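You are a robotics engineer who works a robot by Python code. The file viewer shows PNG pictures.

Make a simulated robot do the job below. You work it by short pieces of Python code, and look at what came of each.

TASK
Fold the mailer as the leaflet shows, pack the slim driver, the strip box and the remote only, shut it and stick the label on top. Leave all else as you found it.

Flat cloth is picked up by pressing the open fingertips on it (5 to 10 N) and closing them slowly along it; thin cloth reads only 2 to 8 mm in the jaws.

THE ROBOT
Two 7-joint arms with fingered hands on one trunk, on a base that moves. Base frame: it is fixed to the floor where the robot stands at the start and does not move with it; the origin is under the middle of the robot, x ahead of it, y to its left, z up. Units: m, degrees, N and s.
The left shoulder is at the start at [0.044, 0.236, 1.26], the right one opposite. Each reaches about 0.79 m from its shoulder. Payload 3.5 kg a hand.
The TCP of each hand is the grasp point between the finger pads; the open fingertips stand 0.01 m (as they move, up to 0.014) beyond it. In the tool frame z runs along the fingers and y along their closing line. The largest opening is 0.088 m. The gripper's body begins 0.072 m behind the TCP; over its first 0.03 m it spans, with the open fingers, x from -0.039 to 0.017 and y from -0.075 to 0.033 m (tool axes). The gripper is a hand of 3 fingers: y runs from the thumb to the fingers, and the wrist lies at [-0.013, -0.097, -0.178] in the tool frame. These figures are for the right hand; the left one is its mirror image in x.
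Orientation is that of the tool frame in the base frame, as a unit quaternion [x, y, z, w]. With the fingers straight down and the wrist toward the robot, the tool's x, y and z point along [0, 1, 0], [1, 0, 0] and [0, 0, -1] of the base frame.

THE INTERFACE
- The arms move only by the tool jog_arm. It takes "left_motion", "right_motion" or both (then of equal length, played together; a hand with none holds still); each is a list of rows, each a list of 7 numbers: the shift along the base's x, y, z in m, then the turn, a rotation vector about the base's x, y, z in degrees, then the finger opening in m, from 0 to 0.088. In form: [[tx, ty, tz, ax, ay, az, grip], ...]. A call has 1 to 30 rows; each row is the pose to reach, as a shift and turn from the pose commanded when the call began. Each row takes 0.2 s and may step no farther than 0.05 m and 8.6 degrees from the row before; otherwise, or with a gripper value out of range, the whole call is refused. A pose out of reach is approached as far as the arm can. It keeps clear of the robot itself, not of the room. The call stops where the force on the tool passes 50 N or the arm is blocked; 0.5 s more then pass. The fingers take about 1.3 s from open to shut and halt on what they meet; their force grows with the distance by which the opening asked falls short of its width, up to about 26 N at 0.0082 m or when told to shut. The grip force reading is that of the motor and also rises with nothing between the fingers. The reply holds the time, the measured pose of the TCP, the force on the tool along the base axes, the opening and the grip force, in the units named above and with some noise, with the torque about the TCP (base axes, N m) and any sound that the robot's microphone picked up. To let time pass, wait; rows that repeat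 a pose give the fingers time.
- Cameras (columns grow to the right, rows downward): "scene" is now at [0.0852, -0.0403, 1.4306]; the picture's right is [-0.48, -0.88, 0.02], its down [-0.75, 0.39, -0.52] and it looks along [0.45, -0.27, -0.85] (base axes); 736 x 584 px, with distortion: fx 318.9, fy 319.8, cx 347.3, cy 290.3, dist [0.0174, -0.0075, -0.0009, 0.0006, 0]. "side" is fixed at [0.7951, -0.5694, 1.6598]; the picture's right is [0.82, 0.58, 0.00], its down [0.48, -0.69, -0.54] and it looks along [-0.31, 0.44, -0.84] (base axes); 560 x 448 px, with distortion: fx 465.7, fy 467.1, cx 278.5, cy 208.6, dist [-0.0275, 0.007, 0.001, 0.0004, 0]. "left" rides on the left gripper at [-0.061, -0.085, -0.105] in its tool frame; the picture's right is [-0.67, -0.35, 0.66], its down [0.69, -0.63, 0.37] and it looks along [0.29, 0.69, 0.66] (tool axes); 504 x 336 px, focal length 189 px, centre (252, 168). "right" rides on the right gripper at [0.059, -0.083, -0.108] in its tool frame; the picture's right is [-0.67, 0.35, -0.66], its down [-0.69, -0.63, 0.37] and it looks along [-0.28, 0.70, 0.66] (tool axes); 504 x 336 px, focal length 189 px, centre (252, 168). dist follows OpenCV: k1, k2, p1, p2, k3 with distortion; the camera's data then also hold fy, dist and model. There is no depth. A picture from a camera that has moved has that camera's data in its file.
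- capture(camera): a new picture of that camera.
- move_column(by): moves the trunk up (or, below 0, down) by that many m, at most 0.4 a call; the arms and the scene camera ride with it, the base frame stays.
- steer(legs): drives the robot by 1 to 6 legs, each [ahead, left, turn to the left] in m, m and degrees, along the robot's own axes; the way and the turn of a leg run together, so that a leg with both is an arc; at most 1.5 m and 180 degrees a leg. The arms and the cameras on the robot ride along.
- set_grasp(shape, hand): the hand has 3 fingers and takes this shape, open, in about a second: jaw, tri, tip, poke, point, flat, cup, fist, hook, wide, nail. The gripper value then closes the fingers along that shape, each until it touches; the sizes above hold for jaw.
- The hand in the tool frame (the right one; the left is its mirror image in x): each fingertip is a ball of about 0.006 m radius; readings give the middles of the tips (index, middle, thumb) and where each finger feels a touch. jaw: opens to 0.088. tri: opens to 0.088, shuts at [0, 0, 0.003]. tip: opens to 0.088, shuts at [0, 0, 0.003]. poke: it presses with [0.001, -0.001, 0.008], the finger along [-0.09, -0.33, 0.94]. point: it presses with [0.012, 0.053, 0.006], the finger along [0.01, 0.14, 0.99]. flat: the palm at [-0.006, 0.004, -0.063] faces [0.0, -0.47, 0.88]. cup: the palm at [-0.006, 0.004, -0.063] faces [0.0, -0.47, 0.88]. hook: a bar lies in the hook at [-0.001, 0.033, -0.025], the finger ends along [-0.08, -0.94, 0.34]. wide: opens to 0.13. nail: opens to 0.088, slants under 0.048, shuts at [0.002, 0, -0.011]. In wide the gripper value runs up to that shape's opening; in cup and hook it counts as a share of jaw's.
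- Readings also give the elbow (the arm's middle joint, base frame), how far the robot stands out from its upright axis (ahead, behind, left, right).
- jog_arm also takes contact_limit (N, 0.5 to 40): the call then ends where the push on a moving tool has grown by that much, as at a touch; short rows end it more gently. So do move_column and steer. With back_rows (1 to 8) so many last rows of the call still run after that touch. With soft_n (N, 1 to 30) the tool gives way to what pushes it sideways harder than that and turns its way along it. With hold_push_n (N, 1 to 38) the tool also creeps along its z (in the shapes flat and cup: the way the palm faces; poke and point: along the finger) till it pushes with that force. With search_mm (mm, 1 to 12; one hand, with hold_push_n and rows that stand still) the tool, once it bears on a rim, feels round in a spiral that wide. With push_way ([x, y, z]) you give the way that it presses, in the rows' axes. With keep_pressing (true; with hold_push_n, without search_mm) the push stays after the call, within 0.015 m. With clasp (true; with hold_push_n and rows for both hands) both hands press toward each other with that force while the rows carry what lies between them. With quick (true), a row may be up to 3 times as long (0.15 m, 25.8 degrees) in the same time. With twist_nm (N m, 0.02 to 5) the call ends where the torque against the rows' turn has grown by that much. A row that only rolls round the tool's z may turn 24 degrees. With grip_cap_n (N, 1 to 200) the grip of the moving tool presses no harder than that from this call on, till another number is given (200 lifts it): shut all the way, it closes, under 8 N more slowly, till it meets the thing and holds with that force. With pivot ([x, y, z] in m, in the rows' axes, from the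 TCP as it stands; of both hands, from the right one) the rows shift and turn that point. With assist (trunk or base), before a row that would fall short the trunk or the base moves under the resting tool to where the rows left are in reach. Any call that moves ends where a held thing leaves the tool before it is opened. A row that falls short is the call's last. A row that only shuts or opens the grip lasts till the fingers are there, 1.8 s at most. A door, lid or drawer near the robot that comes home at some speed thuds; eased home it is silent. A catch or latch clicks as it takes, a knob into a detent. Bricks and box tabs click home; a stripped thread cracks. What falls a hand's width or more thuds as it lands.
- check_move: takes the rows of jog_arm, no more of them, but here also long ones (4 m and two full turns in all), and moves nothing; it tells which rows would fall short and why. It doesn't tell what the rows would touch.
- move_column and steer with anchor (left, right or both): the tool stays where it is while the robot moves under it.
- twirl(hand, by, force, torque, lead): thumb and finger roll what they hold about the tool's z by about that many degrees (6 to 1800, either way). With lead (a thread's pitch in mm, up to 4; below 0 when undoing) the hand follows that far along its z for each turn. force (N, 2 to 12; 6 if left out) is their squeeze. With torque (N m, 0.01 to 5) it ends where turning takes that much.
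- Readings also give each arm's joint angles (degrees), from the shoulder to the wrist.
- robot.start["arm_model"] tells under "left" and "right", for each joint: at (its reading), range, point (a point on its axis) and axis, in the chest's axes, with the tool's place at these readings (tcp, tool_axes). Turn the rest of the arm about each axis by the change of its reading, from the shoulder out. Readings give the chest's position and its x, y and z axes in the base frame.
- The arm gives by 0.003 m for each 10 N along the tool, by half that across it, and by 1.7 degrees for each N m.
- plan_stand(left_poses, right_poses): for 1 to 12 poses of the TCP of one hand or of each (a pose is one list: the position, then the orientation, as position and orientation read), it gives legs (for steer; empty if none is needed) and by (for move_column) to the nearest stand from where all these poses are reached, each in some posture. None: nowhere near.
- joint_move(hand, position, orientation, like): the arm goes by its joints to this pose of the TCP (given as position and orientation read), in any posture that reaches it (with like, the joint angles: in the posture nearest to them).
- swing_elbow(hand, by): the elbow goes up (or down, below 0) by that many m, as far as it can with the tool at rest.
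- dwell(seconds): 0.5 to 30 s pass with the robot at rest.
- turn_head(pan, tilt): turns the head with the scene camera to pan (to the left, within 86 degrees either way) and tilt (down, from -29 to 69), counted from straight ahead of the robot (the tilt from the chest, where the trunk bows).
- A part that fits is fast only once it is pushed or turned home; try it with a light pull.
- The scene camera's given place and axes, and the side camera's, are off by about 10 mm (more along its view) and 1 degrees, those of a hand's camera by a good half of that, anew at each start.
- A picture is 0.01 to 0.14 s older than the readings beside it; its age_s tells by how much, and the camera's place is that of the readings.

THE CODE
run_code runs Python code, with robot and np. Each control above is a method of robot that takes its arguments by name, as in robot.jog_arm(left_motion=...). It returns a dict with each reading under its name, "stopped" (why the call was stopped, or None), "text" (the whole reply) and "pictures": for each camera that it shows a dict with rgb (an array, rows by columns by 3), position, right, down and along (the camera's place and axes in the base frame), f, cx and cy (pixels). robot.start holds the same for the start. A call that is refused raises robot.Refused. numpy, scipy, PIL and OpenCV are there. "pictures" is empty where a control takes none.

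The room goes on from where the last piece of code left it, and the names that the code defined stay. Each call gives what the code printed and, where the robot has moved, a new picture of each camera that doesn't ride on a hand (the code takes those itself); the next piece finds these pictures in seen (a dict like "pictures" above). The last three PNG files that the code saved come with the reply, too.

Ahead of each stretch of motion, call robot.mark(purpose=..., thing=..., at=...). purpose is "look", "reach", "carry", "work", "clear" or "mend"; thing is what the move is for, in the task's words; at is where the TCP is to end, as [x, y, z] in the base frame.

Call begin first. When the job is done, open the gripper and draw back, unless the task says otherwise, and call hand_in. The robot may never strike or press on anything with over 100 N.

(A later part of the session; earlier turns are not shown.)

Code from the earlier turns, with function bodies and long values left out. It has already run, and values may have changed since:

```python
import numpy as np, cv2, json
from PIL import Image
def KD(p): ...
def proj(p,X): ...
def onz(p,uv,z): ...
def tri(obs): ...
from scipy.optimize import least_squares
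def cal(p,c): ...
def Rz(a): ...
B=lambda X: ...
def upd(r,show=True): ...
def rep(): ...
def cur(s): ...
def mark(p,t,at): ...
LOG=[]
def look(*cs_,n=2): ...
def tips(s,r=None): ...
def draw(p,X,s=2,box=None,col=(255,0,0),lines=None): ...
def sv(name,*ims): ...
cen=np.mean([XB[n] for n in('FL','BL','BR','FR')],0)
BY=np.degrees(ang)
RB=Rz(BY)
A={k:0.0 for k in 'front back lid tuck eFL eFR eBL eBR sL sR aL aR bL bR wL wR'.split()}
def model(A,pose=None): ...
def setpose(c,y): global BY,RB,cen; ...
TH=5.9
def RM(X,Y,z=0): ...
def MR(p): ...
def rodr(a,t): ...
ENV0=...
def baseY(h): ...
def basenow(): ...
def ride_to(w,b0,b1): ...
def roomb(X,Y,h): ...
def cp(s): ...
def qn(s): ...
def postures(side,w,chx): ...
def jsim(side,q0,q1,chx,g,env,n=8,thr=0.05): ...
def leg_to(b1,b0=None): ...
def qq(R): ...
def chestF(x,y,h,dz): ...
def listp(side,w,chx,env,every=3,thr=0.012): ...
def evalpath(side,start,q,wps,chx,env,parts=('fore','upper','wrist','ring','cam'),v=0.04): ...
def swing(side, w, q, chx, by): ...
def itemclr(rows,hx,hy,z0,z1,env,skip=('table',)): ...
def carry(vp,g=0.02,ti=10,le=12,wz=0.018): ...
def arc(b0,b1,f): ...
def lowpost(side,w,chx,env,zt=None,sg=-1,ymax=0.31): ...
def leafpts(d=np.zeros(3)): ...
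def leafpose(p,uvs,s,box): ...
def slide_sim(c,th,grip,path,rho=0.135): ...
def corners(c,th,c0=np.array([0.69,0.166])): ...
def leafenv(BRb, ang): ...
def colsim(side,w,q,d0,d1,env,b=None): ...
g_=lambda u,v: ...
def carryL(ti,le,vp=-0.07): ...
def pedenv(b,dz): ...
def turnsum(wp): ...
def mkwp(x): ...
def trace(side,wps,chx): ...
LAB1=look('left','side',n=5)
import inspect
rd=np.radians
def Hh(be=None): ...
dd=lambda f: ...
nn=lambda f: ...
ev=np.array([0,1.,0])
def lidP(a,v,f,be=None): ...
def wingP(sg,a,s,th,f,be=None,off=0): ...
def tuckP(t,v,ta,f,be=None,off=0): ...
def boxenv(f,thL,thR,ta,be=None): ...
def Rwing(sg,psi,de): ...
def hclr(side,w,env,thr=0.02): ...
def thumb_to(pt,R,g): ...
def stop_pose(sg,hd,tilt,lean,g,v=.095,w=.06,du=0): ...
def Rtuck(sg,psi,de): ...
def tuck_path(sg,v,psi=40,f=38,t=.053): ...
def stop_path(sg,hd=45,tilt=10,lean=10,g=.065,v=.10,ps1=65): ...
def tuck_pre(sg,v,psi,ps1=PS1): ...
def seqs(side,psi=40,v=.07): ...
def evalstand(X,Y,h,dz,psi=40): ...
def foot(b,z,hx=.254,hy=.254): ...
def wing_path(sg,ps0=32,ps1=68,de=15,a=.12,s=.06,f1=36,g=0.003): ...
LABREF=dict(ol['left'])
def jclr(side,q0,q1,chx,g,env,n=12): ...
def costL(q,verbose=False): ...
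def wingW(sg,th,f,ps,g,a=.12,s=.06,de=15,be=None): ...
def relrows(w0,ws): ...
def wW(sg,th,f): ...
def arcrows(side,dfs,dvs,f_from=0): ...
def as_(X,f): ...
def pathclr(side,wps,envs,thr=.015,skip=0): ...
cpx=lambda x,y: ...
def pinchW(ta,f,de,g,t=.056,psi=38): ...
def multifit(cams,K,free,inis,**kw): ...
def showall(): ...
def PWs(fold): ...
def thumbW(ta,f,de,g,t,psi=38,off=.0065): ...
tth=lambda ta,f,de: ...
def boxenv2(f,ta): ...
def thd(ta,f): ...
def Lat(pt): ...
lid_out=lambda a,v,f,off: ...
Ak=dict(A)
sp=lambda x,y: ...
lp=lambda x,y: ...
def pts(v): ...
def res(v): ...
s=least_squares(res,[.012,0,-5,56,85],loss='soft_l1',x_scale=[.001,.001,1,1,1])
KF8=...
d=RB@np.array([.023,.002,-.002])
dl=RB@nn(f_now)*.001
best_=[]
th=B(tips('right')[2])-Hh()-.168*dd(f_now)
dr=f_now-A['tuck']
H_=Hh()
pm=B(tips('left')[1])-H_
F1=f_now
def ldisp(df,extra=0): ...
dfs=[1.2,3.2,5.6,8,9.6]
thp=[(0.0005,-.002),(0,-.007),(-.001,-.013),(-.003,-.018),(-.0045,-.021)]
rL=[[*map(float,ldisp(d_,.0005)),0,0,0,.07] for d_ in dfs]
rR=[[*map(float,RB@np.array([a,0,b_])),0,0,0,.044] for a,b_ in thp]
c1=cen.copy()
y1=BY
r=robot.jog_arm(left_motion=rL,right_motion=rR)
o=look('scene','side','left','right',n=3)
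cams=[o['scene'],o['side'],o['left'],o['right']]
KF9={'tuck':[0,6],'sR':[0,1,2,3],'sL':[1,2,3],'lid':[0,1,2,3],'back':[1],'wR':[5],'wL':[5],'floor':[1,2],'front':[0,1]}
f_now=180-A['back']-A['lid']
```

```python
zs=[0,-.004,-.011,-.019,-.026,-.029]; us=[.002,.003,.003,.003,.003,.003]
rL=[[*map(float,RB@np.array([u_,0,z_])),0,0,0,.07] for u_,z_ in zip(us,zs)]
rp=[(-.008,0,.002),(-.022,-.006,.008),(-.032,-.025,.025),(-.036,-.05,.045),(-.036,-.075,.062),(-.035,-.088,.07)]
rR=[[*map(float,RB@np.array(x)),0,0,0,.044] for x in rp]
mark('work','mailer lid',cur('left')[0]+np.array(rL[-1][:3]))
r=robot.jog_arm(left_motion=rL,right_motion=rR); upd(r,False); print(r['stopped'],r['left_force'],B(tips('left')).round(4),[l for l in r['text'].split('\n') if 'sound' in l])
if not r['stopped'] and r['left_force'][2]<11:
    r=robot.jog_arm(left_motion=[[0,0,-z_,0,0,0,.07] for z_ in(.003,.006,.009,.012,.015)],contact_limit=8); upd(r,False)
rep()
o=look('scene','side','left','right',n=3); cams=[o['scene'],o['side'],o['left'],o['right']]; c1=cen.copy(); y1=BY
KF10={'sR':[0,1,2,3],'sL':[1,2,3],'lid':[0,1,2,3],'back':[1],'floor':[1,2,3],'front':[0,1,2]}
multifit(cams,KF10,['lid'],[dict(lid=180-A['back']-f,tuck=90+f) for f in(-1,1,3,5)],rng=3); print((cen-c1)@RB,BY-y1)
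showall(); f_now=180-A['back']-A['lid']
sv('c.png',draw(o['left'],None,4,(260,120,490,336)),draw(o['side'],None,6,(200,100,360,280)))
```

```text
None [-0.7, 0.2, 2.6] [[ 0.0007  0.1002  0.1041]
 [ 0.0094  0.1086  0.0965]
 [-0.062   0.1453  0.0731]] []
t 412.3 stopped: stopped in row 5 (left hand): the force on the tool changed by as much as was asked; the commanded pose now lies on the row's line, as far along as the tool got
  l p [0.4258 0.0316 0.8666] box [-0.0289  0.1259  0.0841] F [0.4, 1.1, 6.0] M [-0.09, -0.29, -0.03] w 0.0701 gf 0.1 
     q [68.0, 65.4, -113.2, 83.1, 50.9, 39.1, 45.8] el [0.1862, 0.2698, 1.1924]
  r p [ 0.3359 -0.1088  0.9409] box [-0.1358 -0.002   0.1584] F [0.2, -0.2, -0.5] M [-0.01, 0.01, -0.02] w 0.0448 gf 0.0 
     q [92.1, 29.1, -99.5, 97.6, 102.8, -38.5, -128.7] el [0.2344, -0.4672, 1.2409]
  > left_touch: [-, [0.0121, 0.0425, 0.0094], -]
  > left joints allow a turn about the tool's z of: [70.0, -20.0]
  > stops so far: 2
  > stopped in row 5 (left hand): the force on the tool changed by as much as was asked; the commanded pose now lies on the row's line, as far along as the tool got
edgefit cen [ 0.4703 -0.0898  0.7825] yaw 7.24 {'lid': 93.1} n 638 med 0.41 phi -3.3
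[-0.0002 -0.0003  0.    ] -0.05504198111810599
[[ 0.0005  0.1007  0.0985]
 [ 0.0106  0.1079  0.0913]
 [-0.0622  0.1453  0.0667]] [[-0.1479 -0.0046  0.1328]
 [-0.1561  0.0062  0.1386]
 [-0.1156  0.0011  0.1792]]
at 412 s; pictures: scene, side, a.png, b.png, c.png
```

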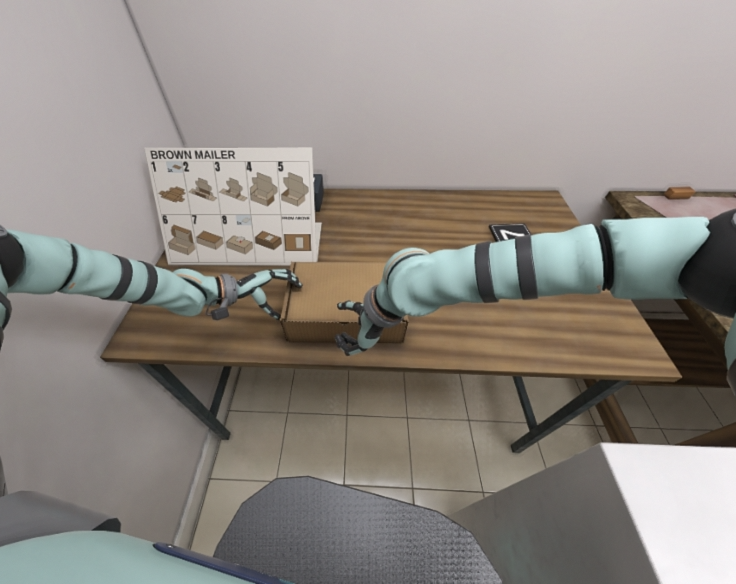

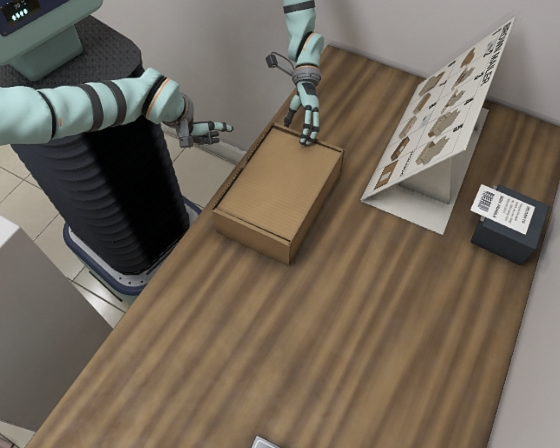

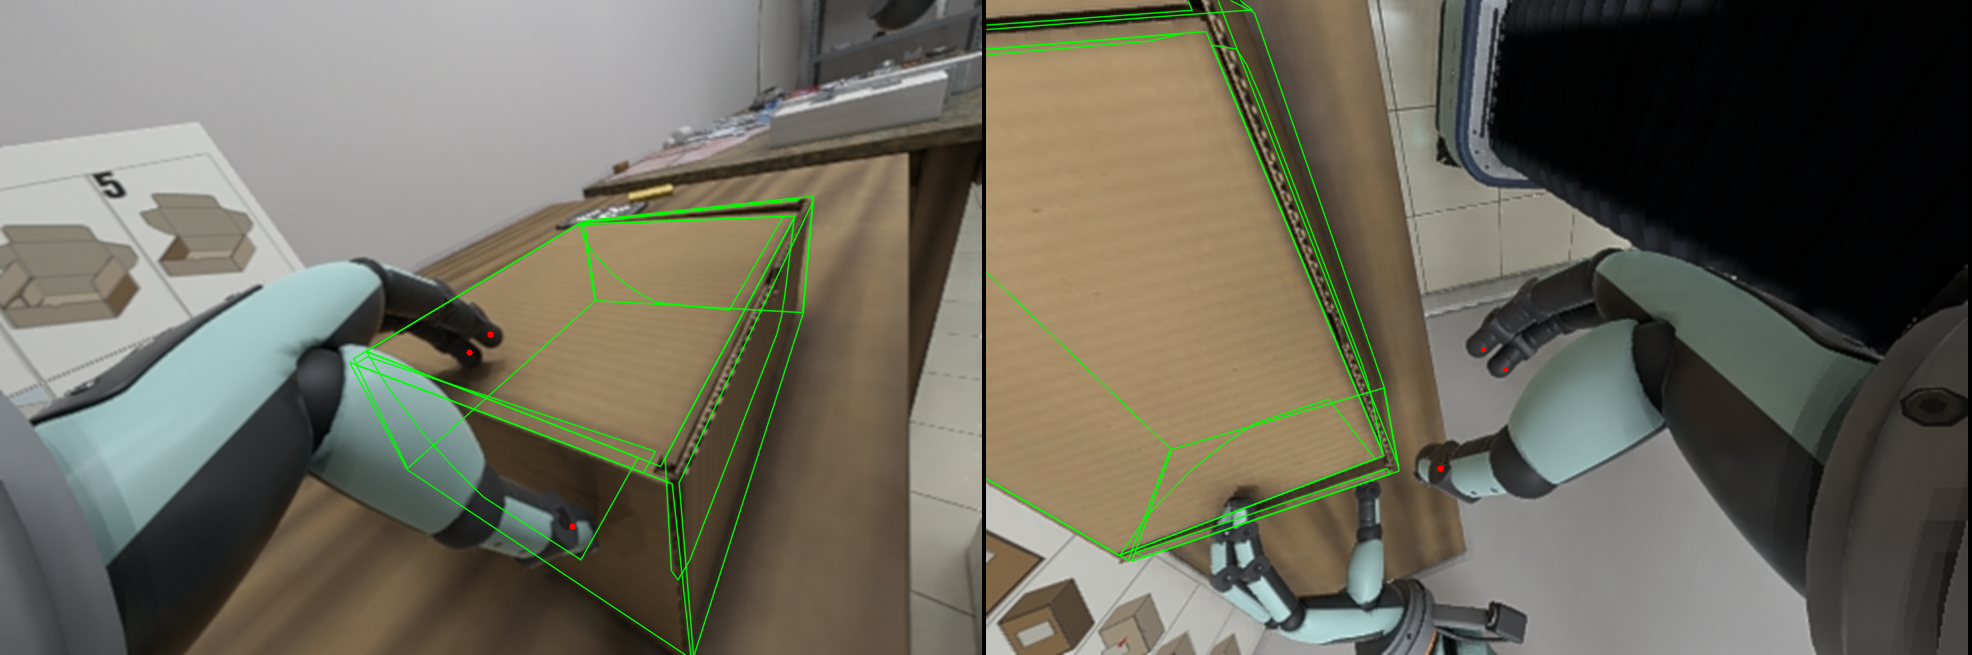

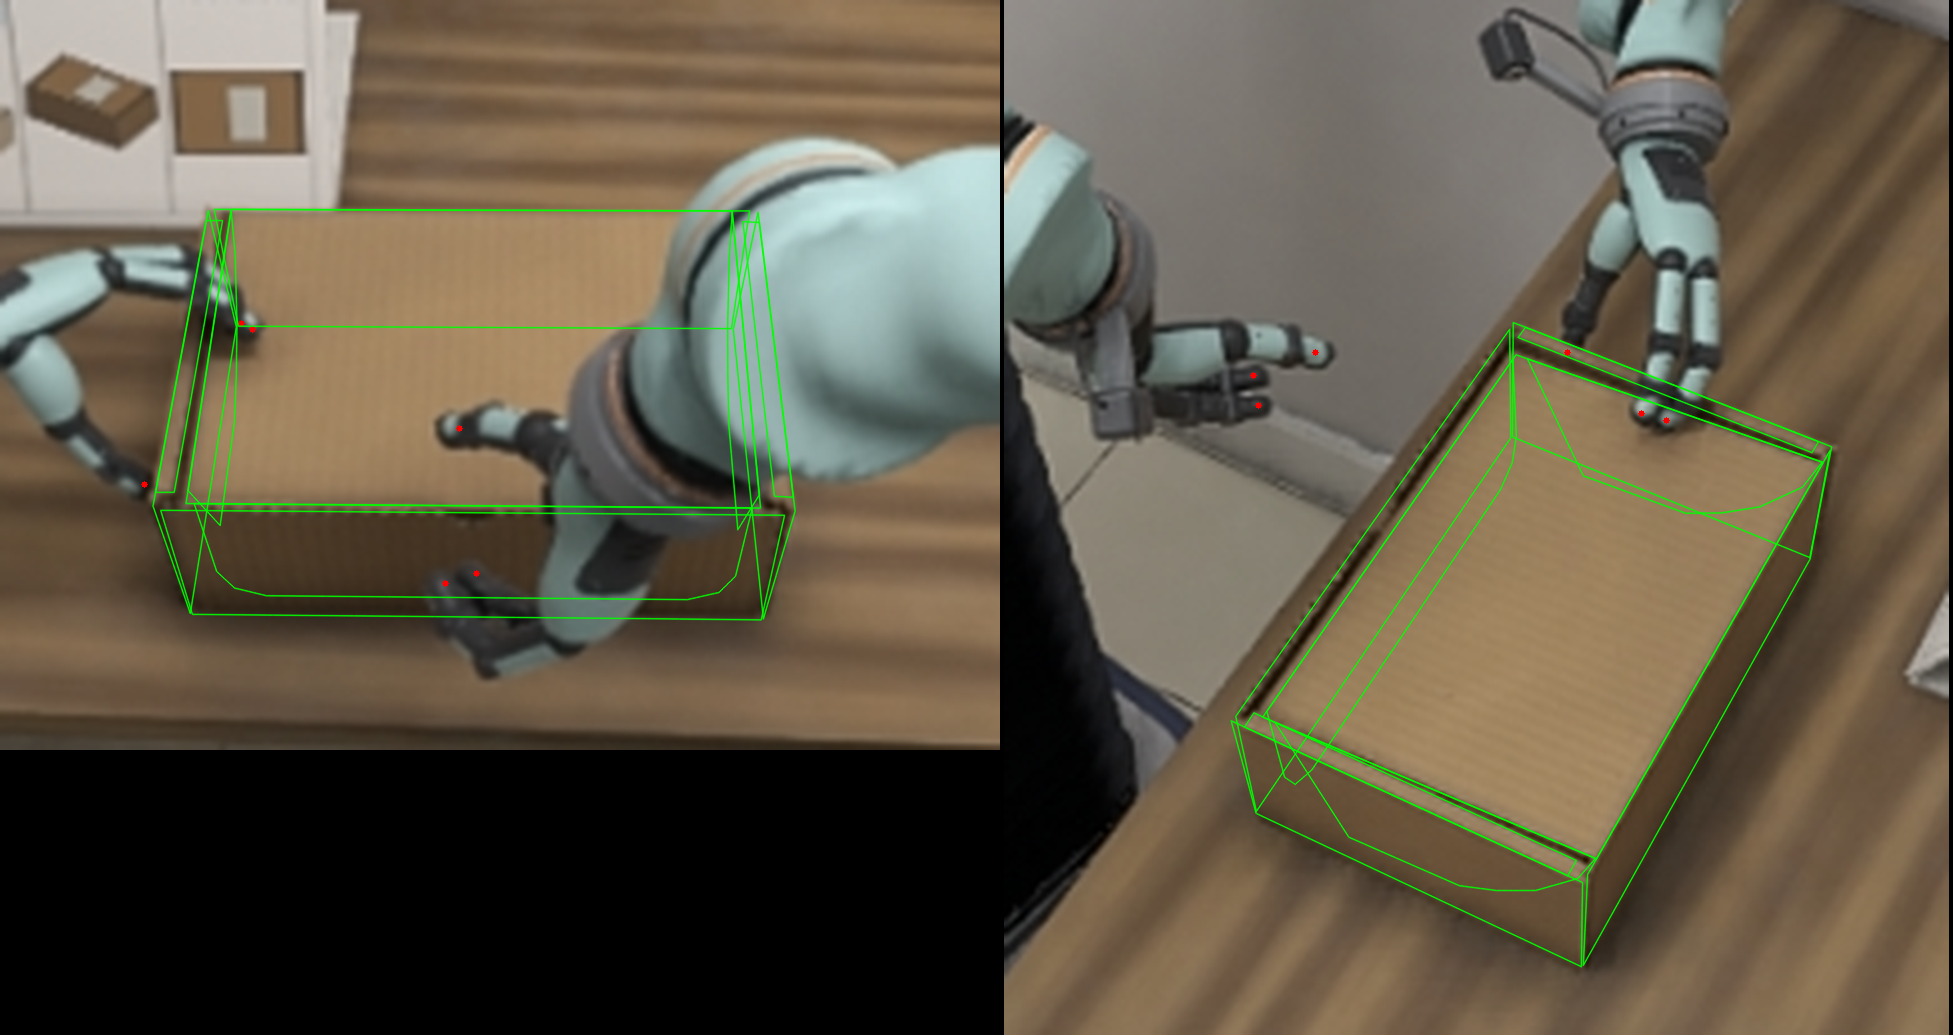

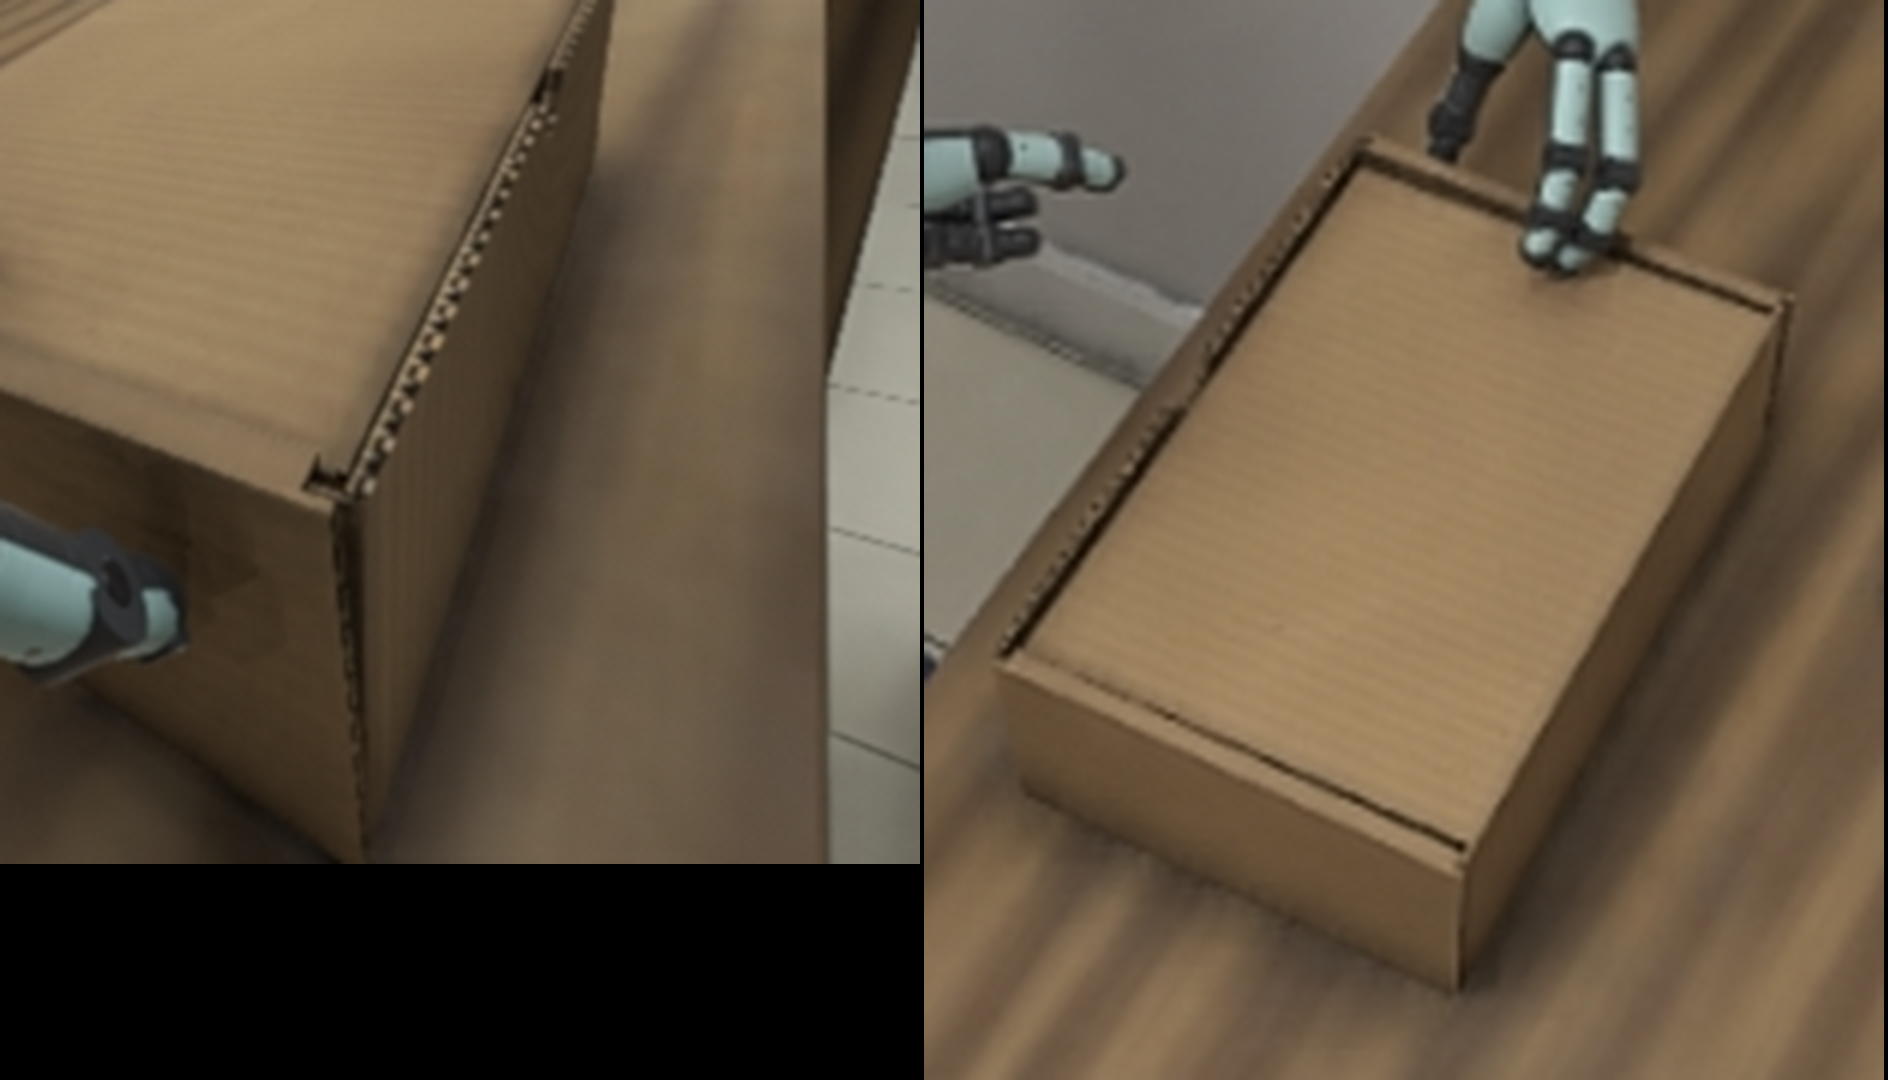

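```python
print(type(LAB1),LAB1.keys() if hasattr(LAB1,'keys') else len(LAB1))
sd=look('side',n=10)['side']; sc=look('scene',n=6)['scene']
LB=[RM(X,Y,.86) for X,Y in[(.83,0),(.83,.08),(.95,.08),(.95,0)]]
def crop_around(p,X,half,s):
    u=proj(p,np.array([X]))[0]; H,Wd=p['rgb'].shape[:2]; x0=int(np.clip(u[0]-half,0,Wd-2*half)); y0=int(np.clip(u[1]-half,0,H-2*half)); return (x0,y0,x0+2*half,y0+2*half)
ctr=RM(.89,.04,.85)
bx=(455,165,560,275); sv('a.png',draw(sd,None,10,bx))
cand=[]
for i,(r_,ps) in enumerate(LOG):
    for c,p in ps.items():
        if c in('left','right','scene'):
            pc_=cal(p,c); K,_,R,cc=KD(pc_); d=(ctr-cc)@R[2]
            if d>.05:
                u=proj(pc_,np.array([ctr]))[0]; H,Wd=p['rgb'].shape[:2]
                if 10<u[0]<Wd-10 and 10<u[1]<H-10: cand.append((K[0,0]/np.linalg.norm(ctr-cc),i,c,MR(cc).round(2).tolist()))
cand.sort(reverse=True); 
for x in cand[:60:2]: print(round(x[0]),x[1:])
```

```text
<class 'dict'> dict_keys(['left', 'side'])
523 (111, 'left', [0.67, 0.03, 1.14])
510 (99, 'left', [0.7, 0.17, 1.14])
483 (98, 'left', [0.7, 0.23, 1.14])
408 (125, 'left', [0.44, 0.06, 0.94])
396 (126, 'left', [0.42, 0.06, 0.91])
395 (132, 'left', [0.42, 0.06, 0.91])
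394 (135, 'left', [0.41, 0.06, 0.91])
394 (128, 'left', [0.41, 0.06, 0.91])
394 (130, 'left', [0.41, 0.06, 0.91])
388 (95, 'left', [0.52, 0.09, 1.16])
368 (120, 'left', [0.43, 0.07, 1.07])
364 (109, 'left', [0.43, 0.1, 1.07])
360 (8, 'scene', [0.17, -0.18, 1.32])
360 (23, 'scene', [0.17, -0.18, 1.32])
359 (48, 'scene', [0.17, -0.18, 1.32])
359 (60, 'scene', [0.17, -0.18, 1.32])
359 (58, 'scene', [0.17, -0.18, 1.32])
359 (15, 'scene', [0.17, -0.18, 1.32])
359 (50, 'scene', [0.17, -0.18, 1.32])
359 (14, 'scene', [0.17, -0.18, 1.32])
359 (36, 'scene', [0.17, -0.18, 1.32])
359 (11, 'scene', [0.17, -0.18, 1.32])
359 (29, 'scene', [0.17, -0.18, 1.32])
359 (17, 'scene', [0.17, -0.18, 1.32])
359 (46, 'scene', [0.17, -0.18, 1.32])
359 (21, 'scene', [0.17, -0.18, 1.32])
359 (52, 'scene', [0.17, -0.18, 1.32])
359 (44, 'scene', [0.17, -0.18, 1.32])
359 (16, 'scene', [0.17, -0.18, 1.32])
359 (43, 'scene', [0.17, -0.18, 1.32])
at 412 s; pictures: a.png
```

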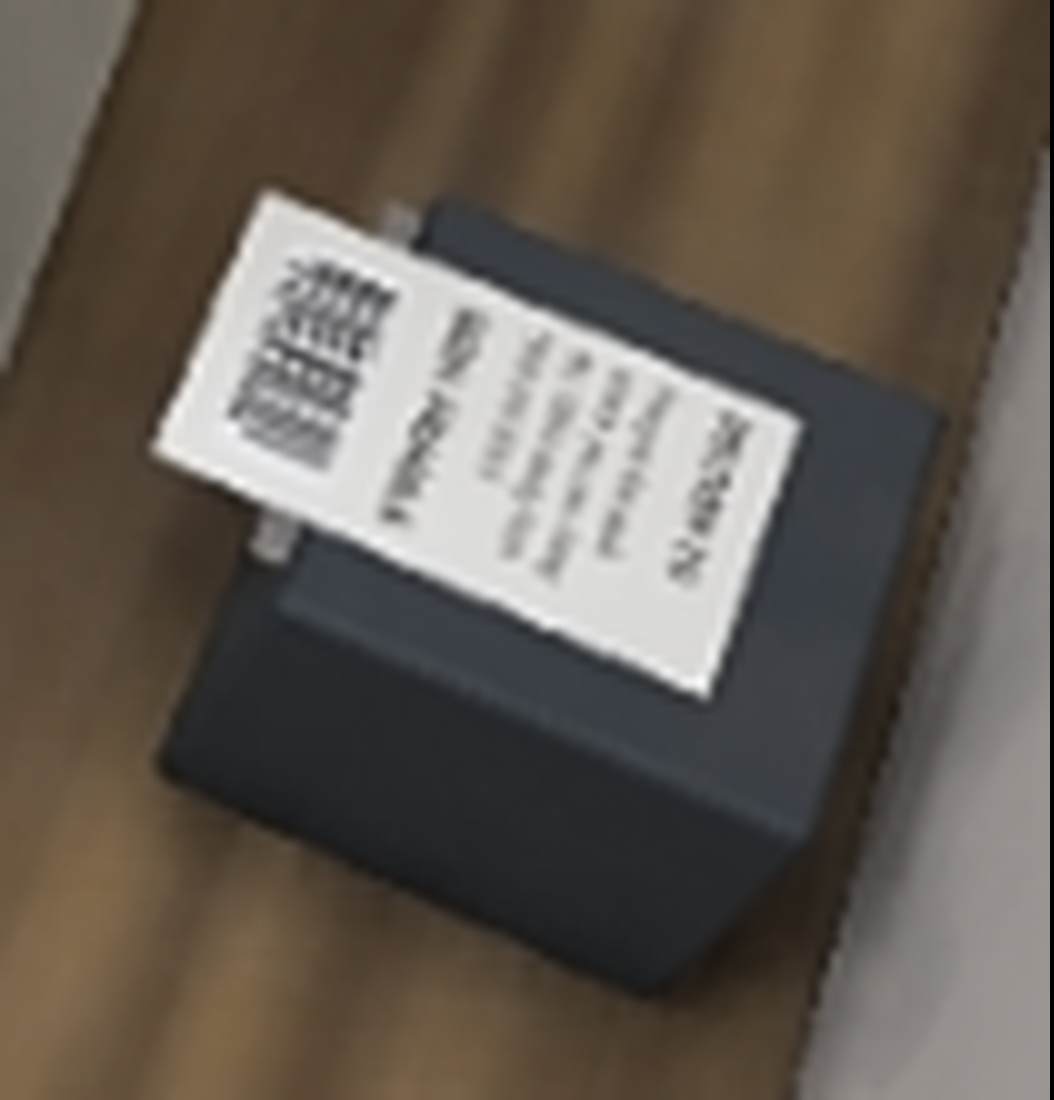

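```python
l1=LAB1['left']; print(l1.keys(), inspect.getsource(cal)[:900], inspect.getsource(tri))
ims=[];info=[]
def bright(p,bx): return (np.asarray(p['rgb'])[bx[1]:bx[3],bx[0]:bx[2]].max(2)<75).mean()
sel=[x for x in cand if x[2]=='right']; print([(round(x[0]),x[1],x[3]) for x in sel])
views=[('LAB1',l1)]+[('L%d'%i,cal(LOG[i][1]['left'],'left')) for i in(111,99)]+[('R%d'%x[1],cal(LOG[x[1]][1]['right'],'right')) for x in sel[:9]]
for nm,p in views:
    bx=crop_around(p,ctr,55,4); im=draw(p,None,4.4,bx); cv2.putText(im,nm,(5,25),0,.8,(255,255,0),2); ims.append(im); info.append((nm,bx))
while len(ims)%4: ims.append(ims[0]*0)
Image.fromarray(np.concatenate([np.concatenate(ims[i:i+4],1) for i in range(0,len(ims),4)],0)).save('a.png'); print(info)
```

```text
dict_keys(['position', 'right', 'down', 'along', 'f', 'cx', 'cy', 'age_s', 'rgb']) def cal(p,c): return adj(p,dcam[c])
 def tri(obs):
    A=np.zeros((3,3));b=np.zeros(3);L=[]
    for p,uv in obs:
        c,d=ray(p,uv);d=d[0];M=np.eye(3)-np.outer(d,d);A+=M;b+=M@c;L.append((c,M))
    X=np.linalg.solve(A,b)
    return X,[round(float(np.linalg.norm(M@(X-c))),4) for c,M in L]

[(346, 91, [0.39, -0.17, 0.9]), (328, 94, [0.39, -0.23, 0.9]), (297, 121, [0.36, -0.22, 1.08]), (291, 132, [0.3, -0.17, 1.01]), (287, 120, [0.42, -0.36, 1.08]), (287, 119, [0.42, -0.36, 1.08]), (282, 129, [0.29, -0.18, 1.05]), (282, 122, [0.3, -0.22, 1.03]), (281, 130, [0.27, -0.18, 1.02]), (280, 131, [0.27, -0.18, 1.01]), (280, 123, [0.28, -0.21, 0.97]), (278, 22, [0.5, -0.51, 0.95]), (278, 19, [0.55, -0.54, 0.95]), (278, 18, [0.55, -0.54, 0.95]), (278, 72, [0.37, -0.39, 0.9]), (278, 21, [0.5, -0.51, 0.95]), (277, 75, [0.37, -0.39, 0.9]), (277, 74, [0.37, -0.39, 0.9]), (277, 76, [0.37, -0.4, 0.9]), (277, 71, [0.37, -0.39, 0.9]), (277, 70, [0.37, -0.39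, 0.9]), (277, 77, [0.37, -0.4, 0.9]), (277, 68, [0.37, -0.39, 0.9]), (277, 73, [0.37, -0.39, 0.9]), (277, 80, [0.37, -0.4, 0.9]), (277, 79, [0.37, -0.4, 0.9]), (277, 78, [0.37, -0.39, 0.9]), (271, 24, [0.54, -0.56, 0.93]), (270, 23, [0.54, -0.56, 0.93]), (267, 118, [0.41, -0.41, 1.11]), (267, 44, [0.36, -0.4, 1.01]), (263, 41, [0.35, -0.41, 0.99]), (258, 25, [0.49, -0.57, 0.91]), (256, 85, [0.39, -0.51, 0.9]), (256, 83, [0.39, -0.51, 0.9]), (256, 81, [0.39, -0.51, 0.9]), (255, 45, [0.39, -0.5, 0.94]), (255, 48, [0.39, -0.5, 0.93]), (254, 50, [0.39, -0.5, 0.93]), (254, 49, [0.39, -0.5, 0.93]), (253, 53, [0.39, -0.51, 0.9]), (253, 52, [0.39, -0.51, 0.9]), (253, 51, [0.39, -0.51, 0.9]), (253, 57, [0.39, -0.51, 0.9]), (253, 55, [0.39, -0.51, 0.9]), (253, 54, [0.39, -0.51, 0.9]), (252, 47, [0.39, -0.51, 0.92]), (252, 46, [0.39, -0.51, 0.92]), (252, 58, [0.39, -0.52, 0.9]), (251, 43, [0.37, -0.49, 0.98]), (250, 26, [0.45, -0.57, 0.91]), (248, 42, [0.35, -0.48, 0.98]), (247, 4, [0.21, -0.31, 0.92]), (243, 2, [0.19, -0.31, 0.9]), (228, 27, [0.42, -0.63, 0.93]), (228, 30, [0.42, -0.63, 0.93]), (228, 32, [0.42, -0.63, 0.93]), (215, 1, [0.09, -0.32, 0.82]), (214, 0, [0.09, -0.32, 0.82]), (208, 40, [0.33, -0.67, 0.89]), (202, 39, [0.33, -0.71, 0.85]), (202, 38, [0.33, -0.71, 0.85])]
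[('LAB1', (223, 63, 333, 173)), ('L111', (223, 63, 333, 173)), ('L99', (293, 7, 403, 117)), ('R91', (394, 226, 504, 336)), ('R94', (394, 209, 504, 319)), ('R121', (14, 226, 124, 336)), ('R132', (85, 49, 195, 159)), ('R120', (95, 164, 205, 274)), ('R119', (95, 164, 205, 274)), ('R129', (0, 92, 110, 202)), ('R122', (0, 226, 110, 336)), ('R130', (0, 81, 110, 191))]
at 412 s; pictures: a.png
```

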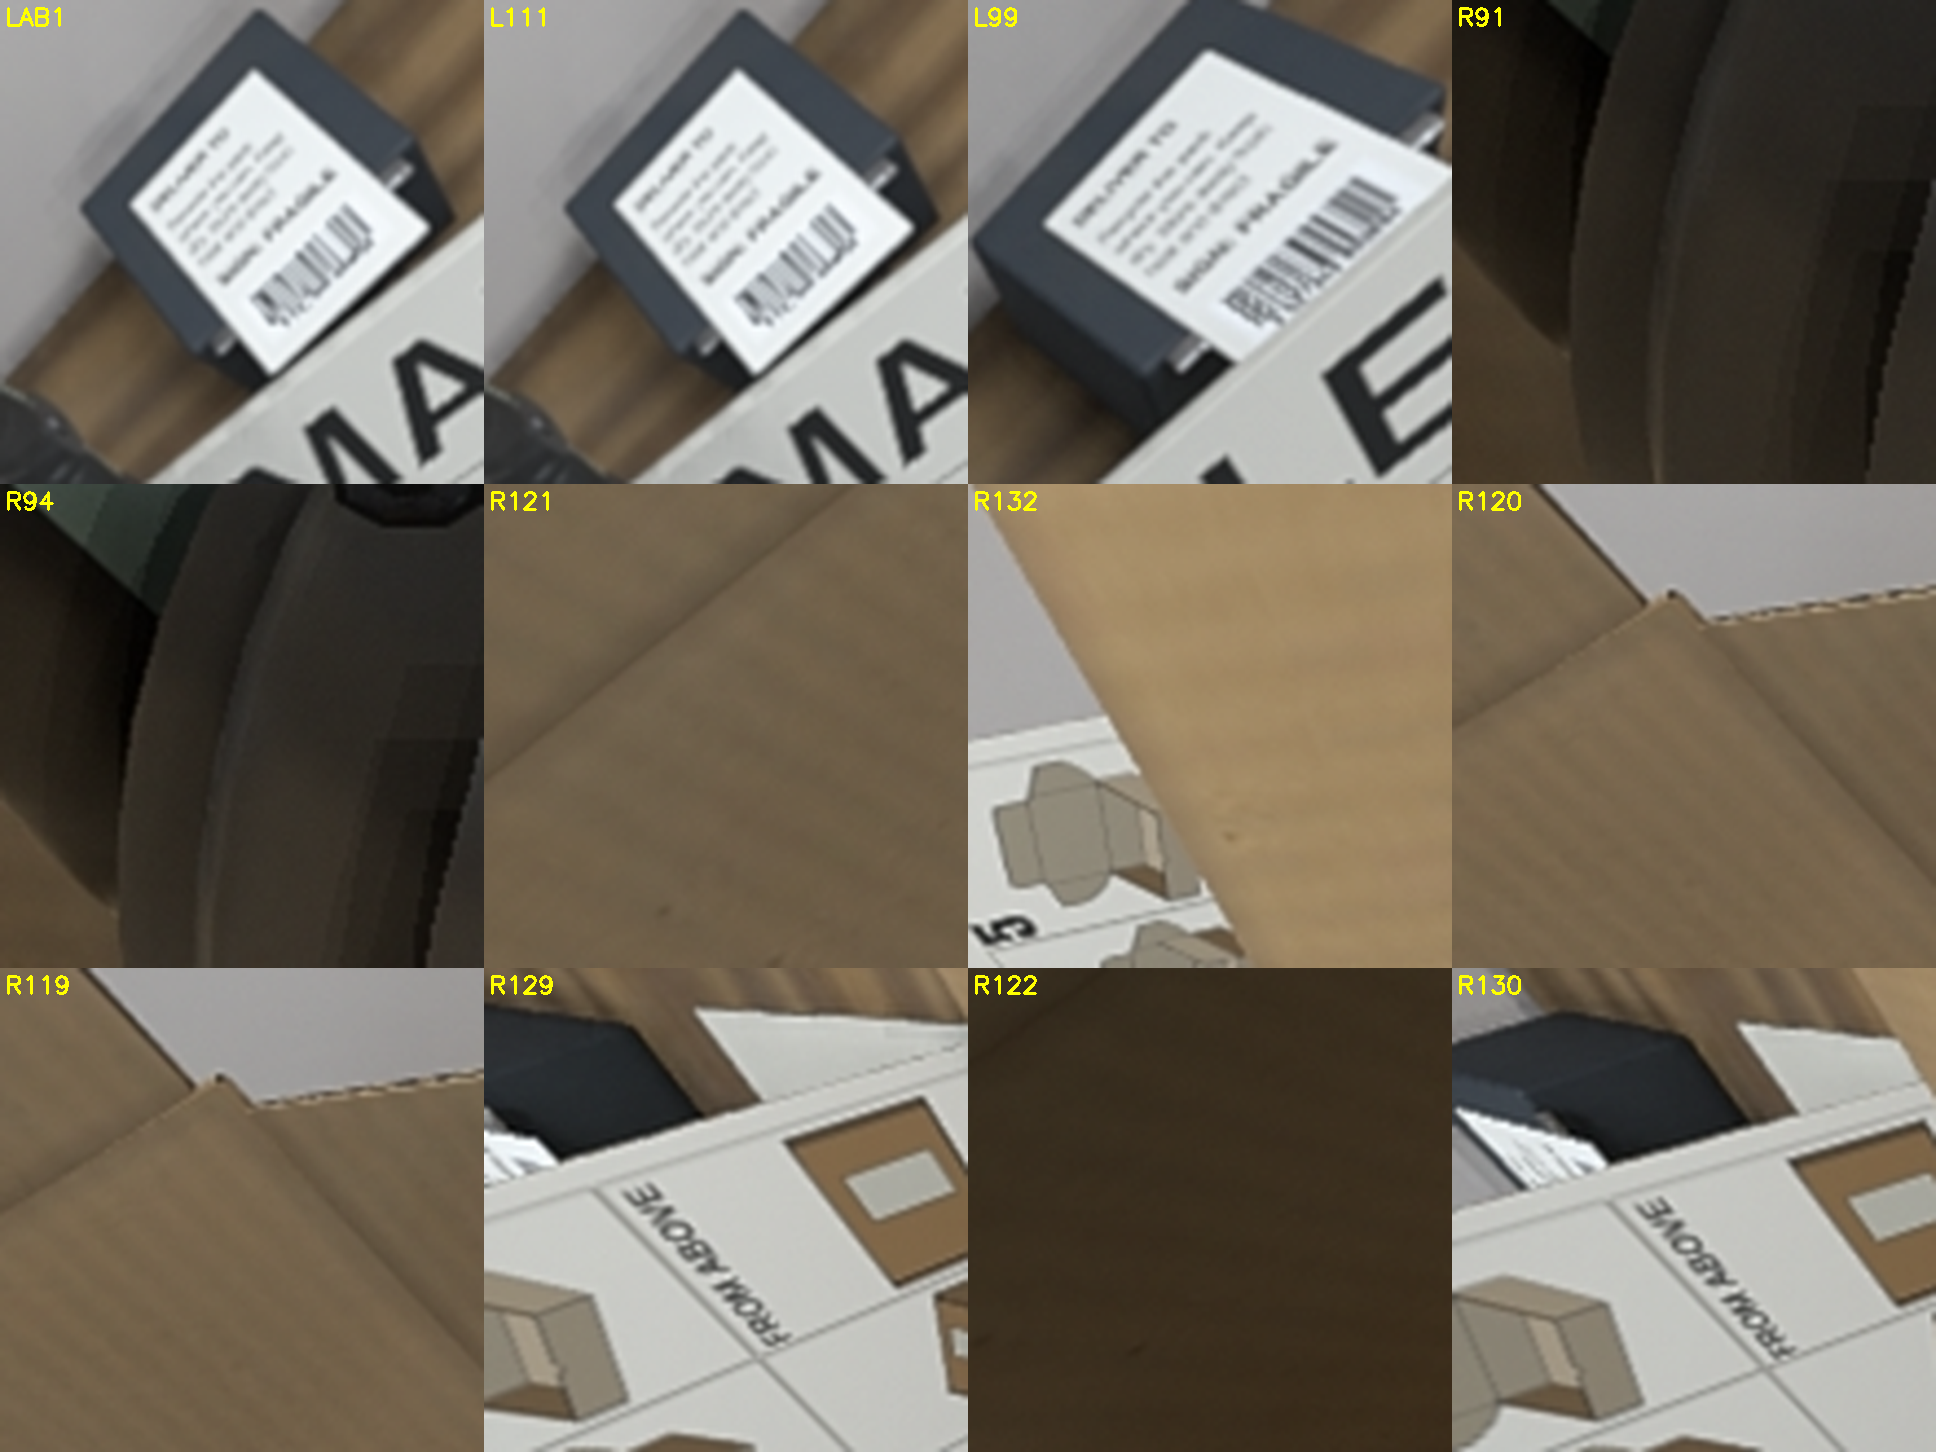

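```python
f10=lambda x,y:((x+.5)/10-.5+455,(y+.5)/10-.5+165); fl=lambda x,y:((x+.5)/4.4-.5+223,(y+.5)/4.4-.5+63); f99=lambda x,y:((x-968+.5)/4.4-.5+293,(y+.5)/4.4-.5+7)
p99=cal(LOG[99][1]['left'],'left')
C={'nearL':[(sd,f10(266,187)),(l1,fl(272,376))],'nearR':[(sd,f10(151,454)),(l1,fl(432,229))],'farR':[(sd,f10(708,700)),(l1,fl(254,67)),(p99,f99(1208,48))],'farL':[(sd,f10(804,424)),(l1,fl(127,206)),(p99,f99(1042,225))],
   'dFarR':[(sd,f10(807,838)),(l1,fl(259,8))],'dFarL':[(sd,f10(947,412)),(l1,fl(81,207))],'dNearR':[(sd,f10(276,606)),(l1,fl(414,140))],'barR':[(sd,f10(249,548)),(l1,fl(414,176))],'barL':[(sd,f10(390,203)),(l1,fl(217,356))]}
LC={}
for k,ob in C.items():
    X,e=tri(ob); LC[k]=X; print(k,MR(X).round(4),e)
print('base',MR(onz(sd,f10(157,772),.7805)).round(3),MR(onz(sd,f10(652,997),.7805)).round(3))
print('w',np.linalg.norm(LC['nearL']-LC['nearR']),np.linalg.norm(LC['farL']-LC['farR']),'l',np.linalg.norm(LC['nearL']-LC['farL']),np.linalg.norm(LC['nearR']-LC['farR']))
# leaflet's top view from the left hand picture
i_=[i for i,(r_,ps) in enumerate(LOG) if 'left' in ps and abs(r_['time_s']-365.8)<.2][0]; pp=cal(LOG[i_][1]['left'],'left')
sv('a.png',draw(pp,None,12,(205,262,290,330)),draw(LABREF,None,12,(385,40,465,115)))
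```

```text
nearL [0.8353 0.0676 0.8534] [0.0009, 0.0009]
nearR [ 0.8329 -0.0099  0.8526] [0.0008, 0.0008]
farR [ 0.9487 -0.0133  0.8542] [0.0005, 0.0009, 0.0011]
farL [0.9521 0.0649 0.8527] [0.0009, 0.0002, 0.0008]
dFarR [ 0.9725 -0.034   0.8518] [0.0008, 0.0008]
dFarL [0.9771 0.0824 0.851 ] [0.0009, 0.0009]
dNearR [ 0.8666 -0.0305  0.8496] [0.0001, 0.0001]
barR [ 0.8569 -0.0204  0.8493] [0.0014, 0.0014]
barL [0.8607 0.0788 0.8513] [0.0003, 0.0003]
base [[ 0.867 -0.031  0.78 ]] [[ 0.974 -0.033  0.78 ]]
w 0.07758770344713586 0.07835266629973582 l 0.11684713184398822 0.11588320538442816
at 412 s; pictures: a.png
```

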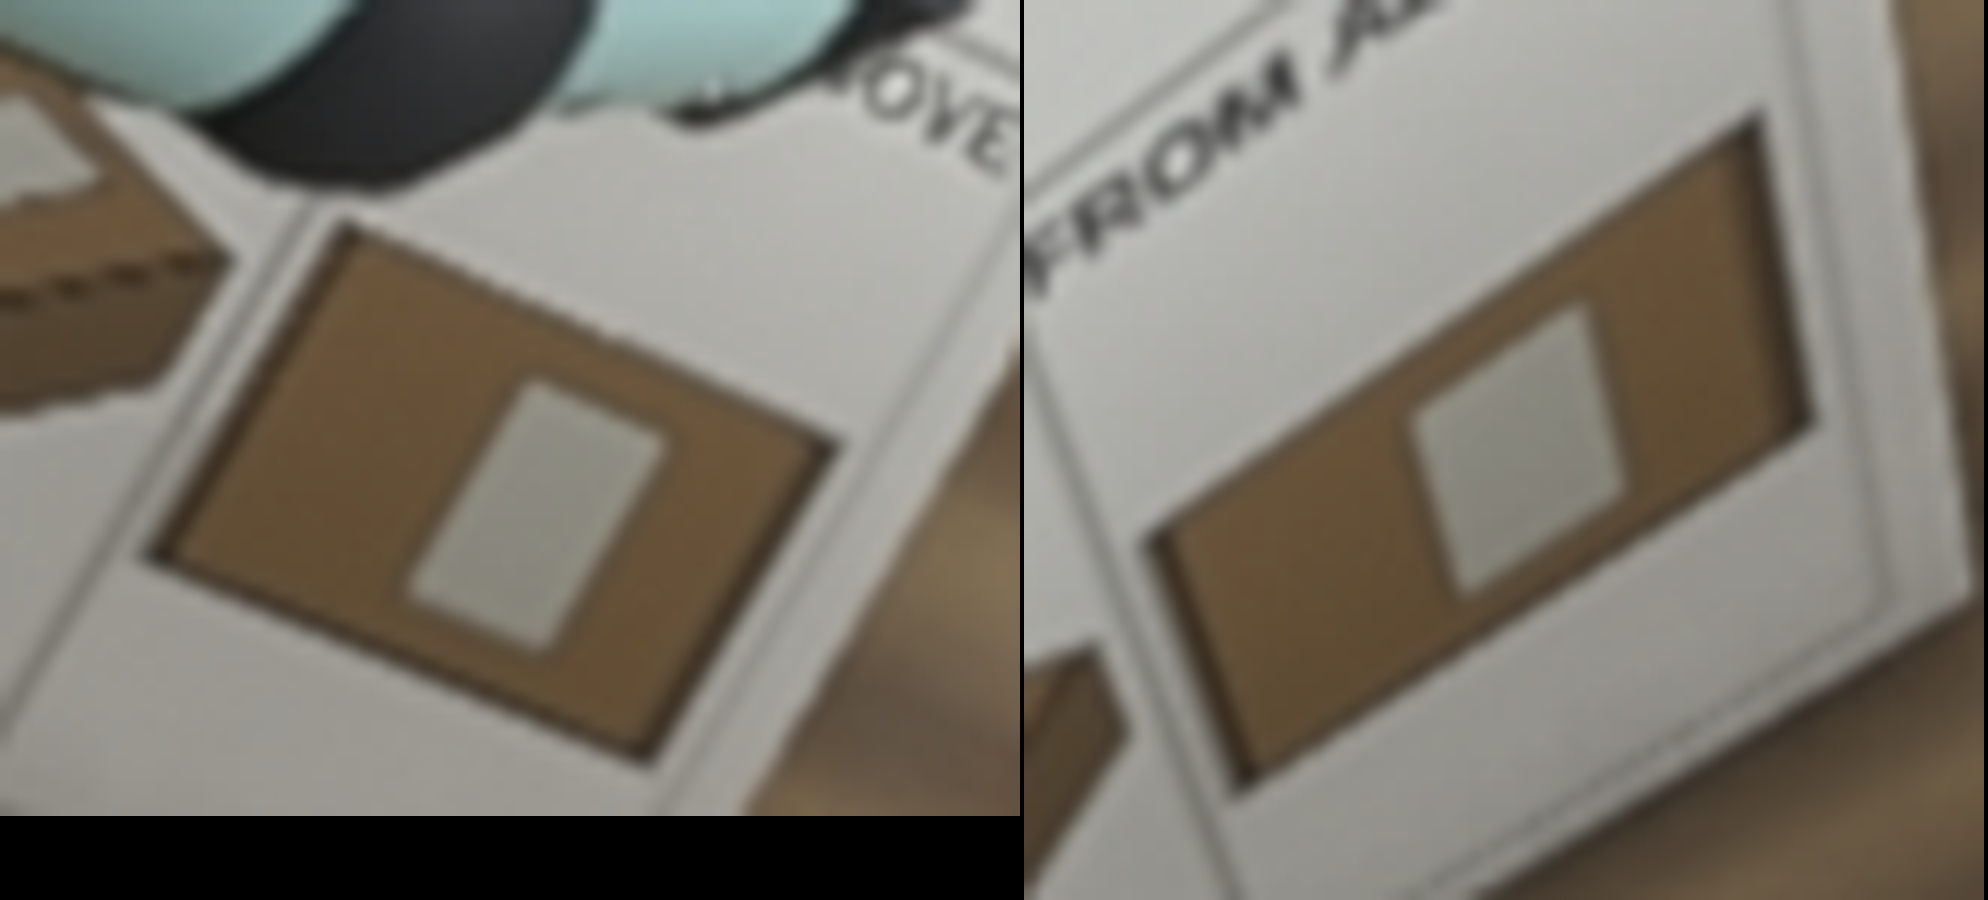

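```python
dst=np.float32([(.0895,.1345),(.0895,-.1345),(-.0895,-.1345),(-.0895,.1345)])
for src,lb in [([(345,218),(845,445),(650,772),(140,558)],[(530,378),(668,438),(545,658),(406,598)]),([(1141,541),(1760,112),(1818,422),(1236,800)],[(1411,411),(1584,297),(1628,489),(1462,600)])]:
    Hm=cv2.getPerspectiveTransform(np.float32(src),dst); q=cv2.perspectiveTransform(np.float32([lb]),Hm)[0]; print(q.round(4),q.mean(0).round(4))
print(ENV0['disp'],ENV0['label']); print(MR(cen),BY-TH)
```

```text
[[ 0.0574  0.0184]
 [ 0.0582 -0.0556]
 [-0.0593 -0.0593]
 [-0.0589  0.0151]] [-0.0007 -0.0203]
[[ 0.0608  0.0178]
 [ 0.0585 -0.057 ]
 [-0.0579 -0.0563]
 [-0.059   0.0191]] [ 0.0006 -0.0191]
(array([0.9117, 0.1279, 0.8225]), array([[ 0.9947, -0.1028,  0.    ],
       [ 0.1028,  0.9947,  0.    ],
       [ 0.    ,  0.    ,  1.    ]]), array([0.06  , 0.0665, 0.0425])) (array([0.8861, 0.1318, 0.86  ]), array([[ 0.9947, -0.1028,  0.    ],
       [ 0.1028,  0.9947,  0.    ],
       [ 0.    ,  0.    ,  1.    ]]), array([0.065, 0.045, 0.005]))
[ 0.4585 -0.1377  0.7825] 1.335126993096103
at 412 s; pictures: none, as the robot has not moved
```

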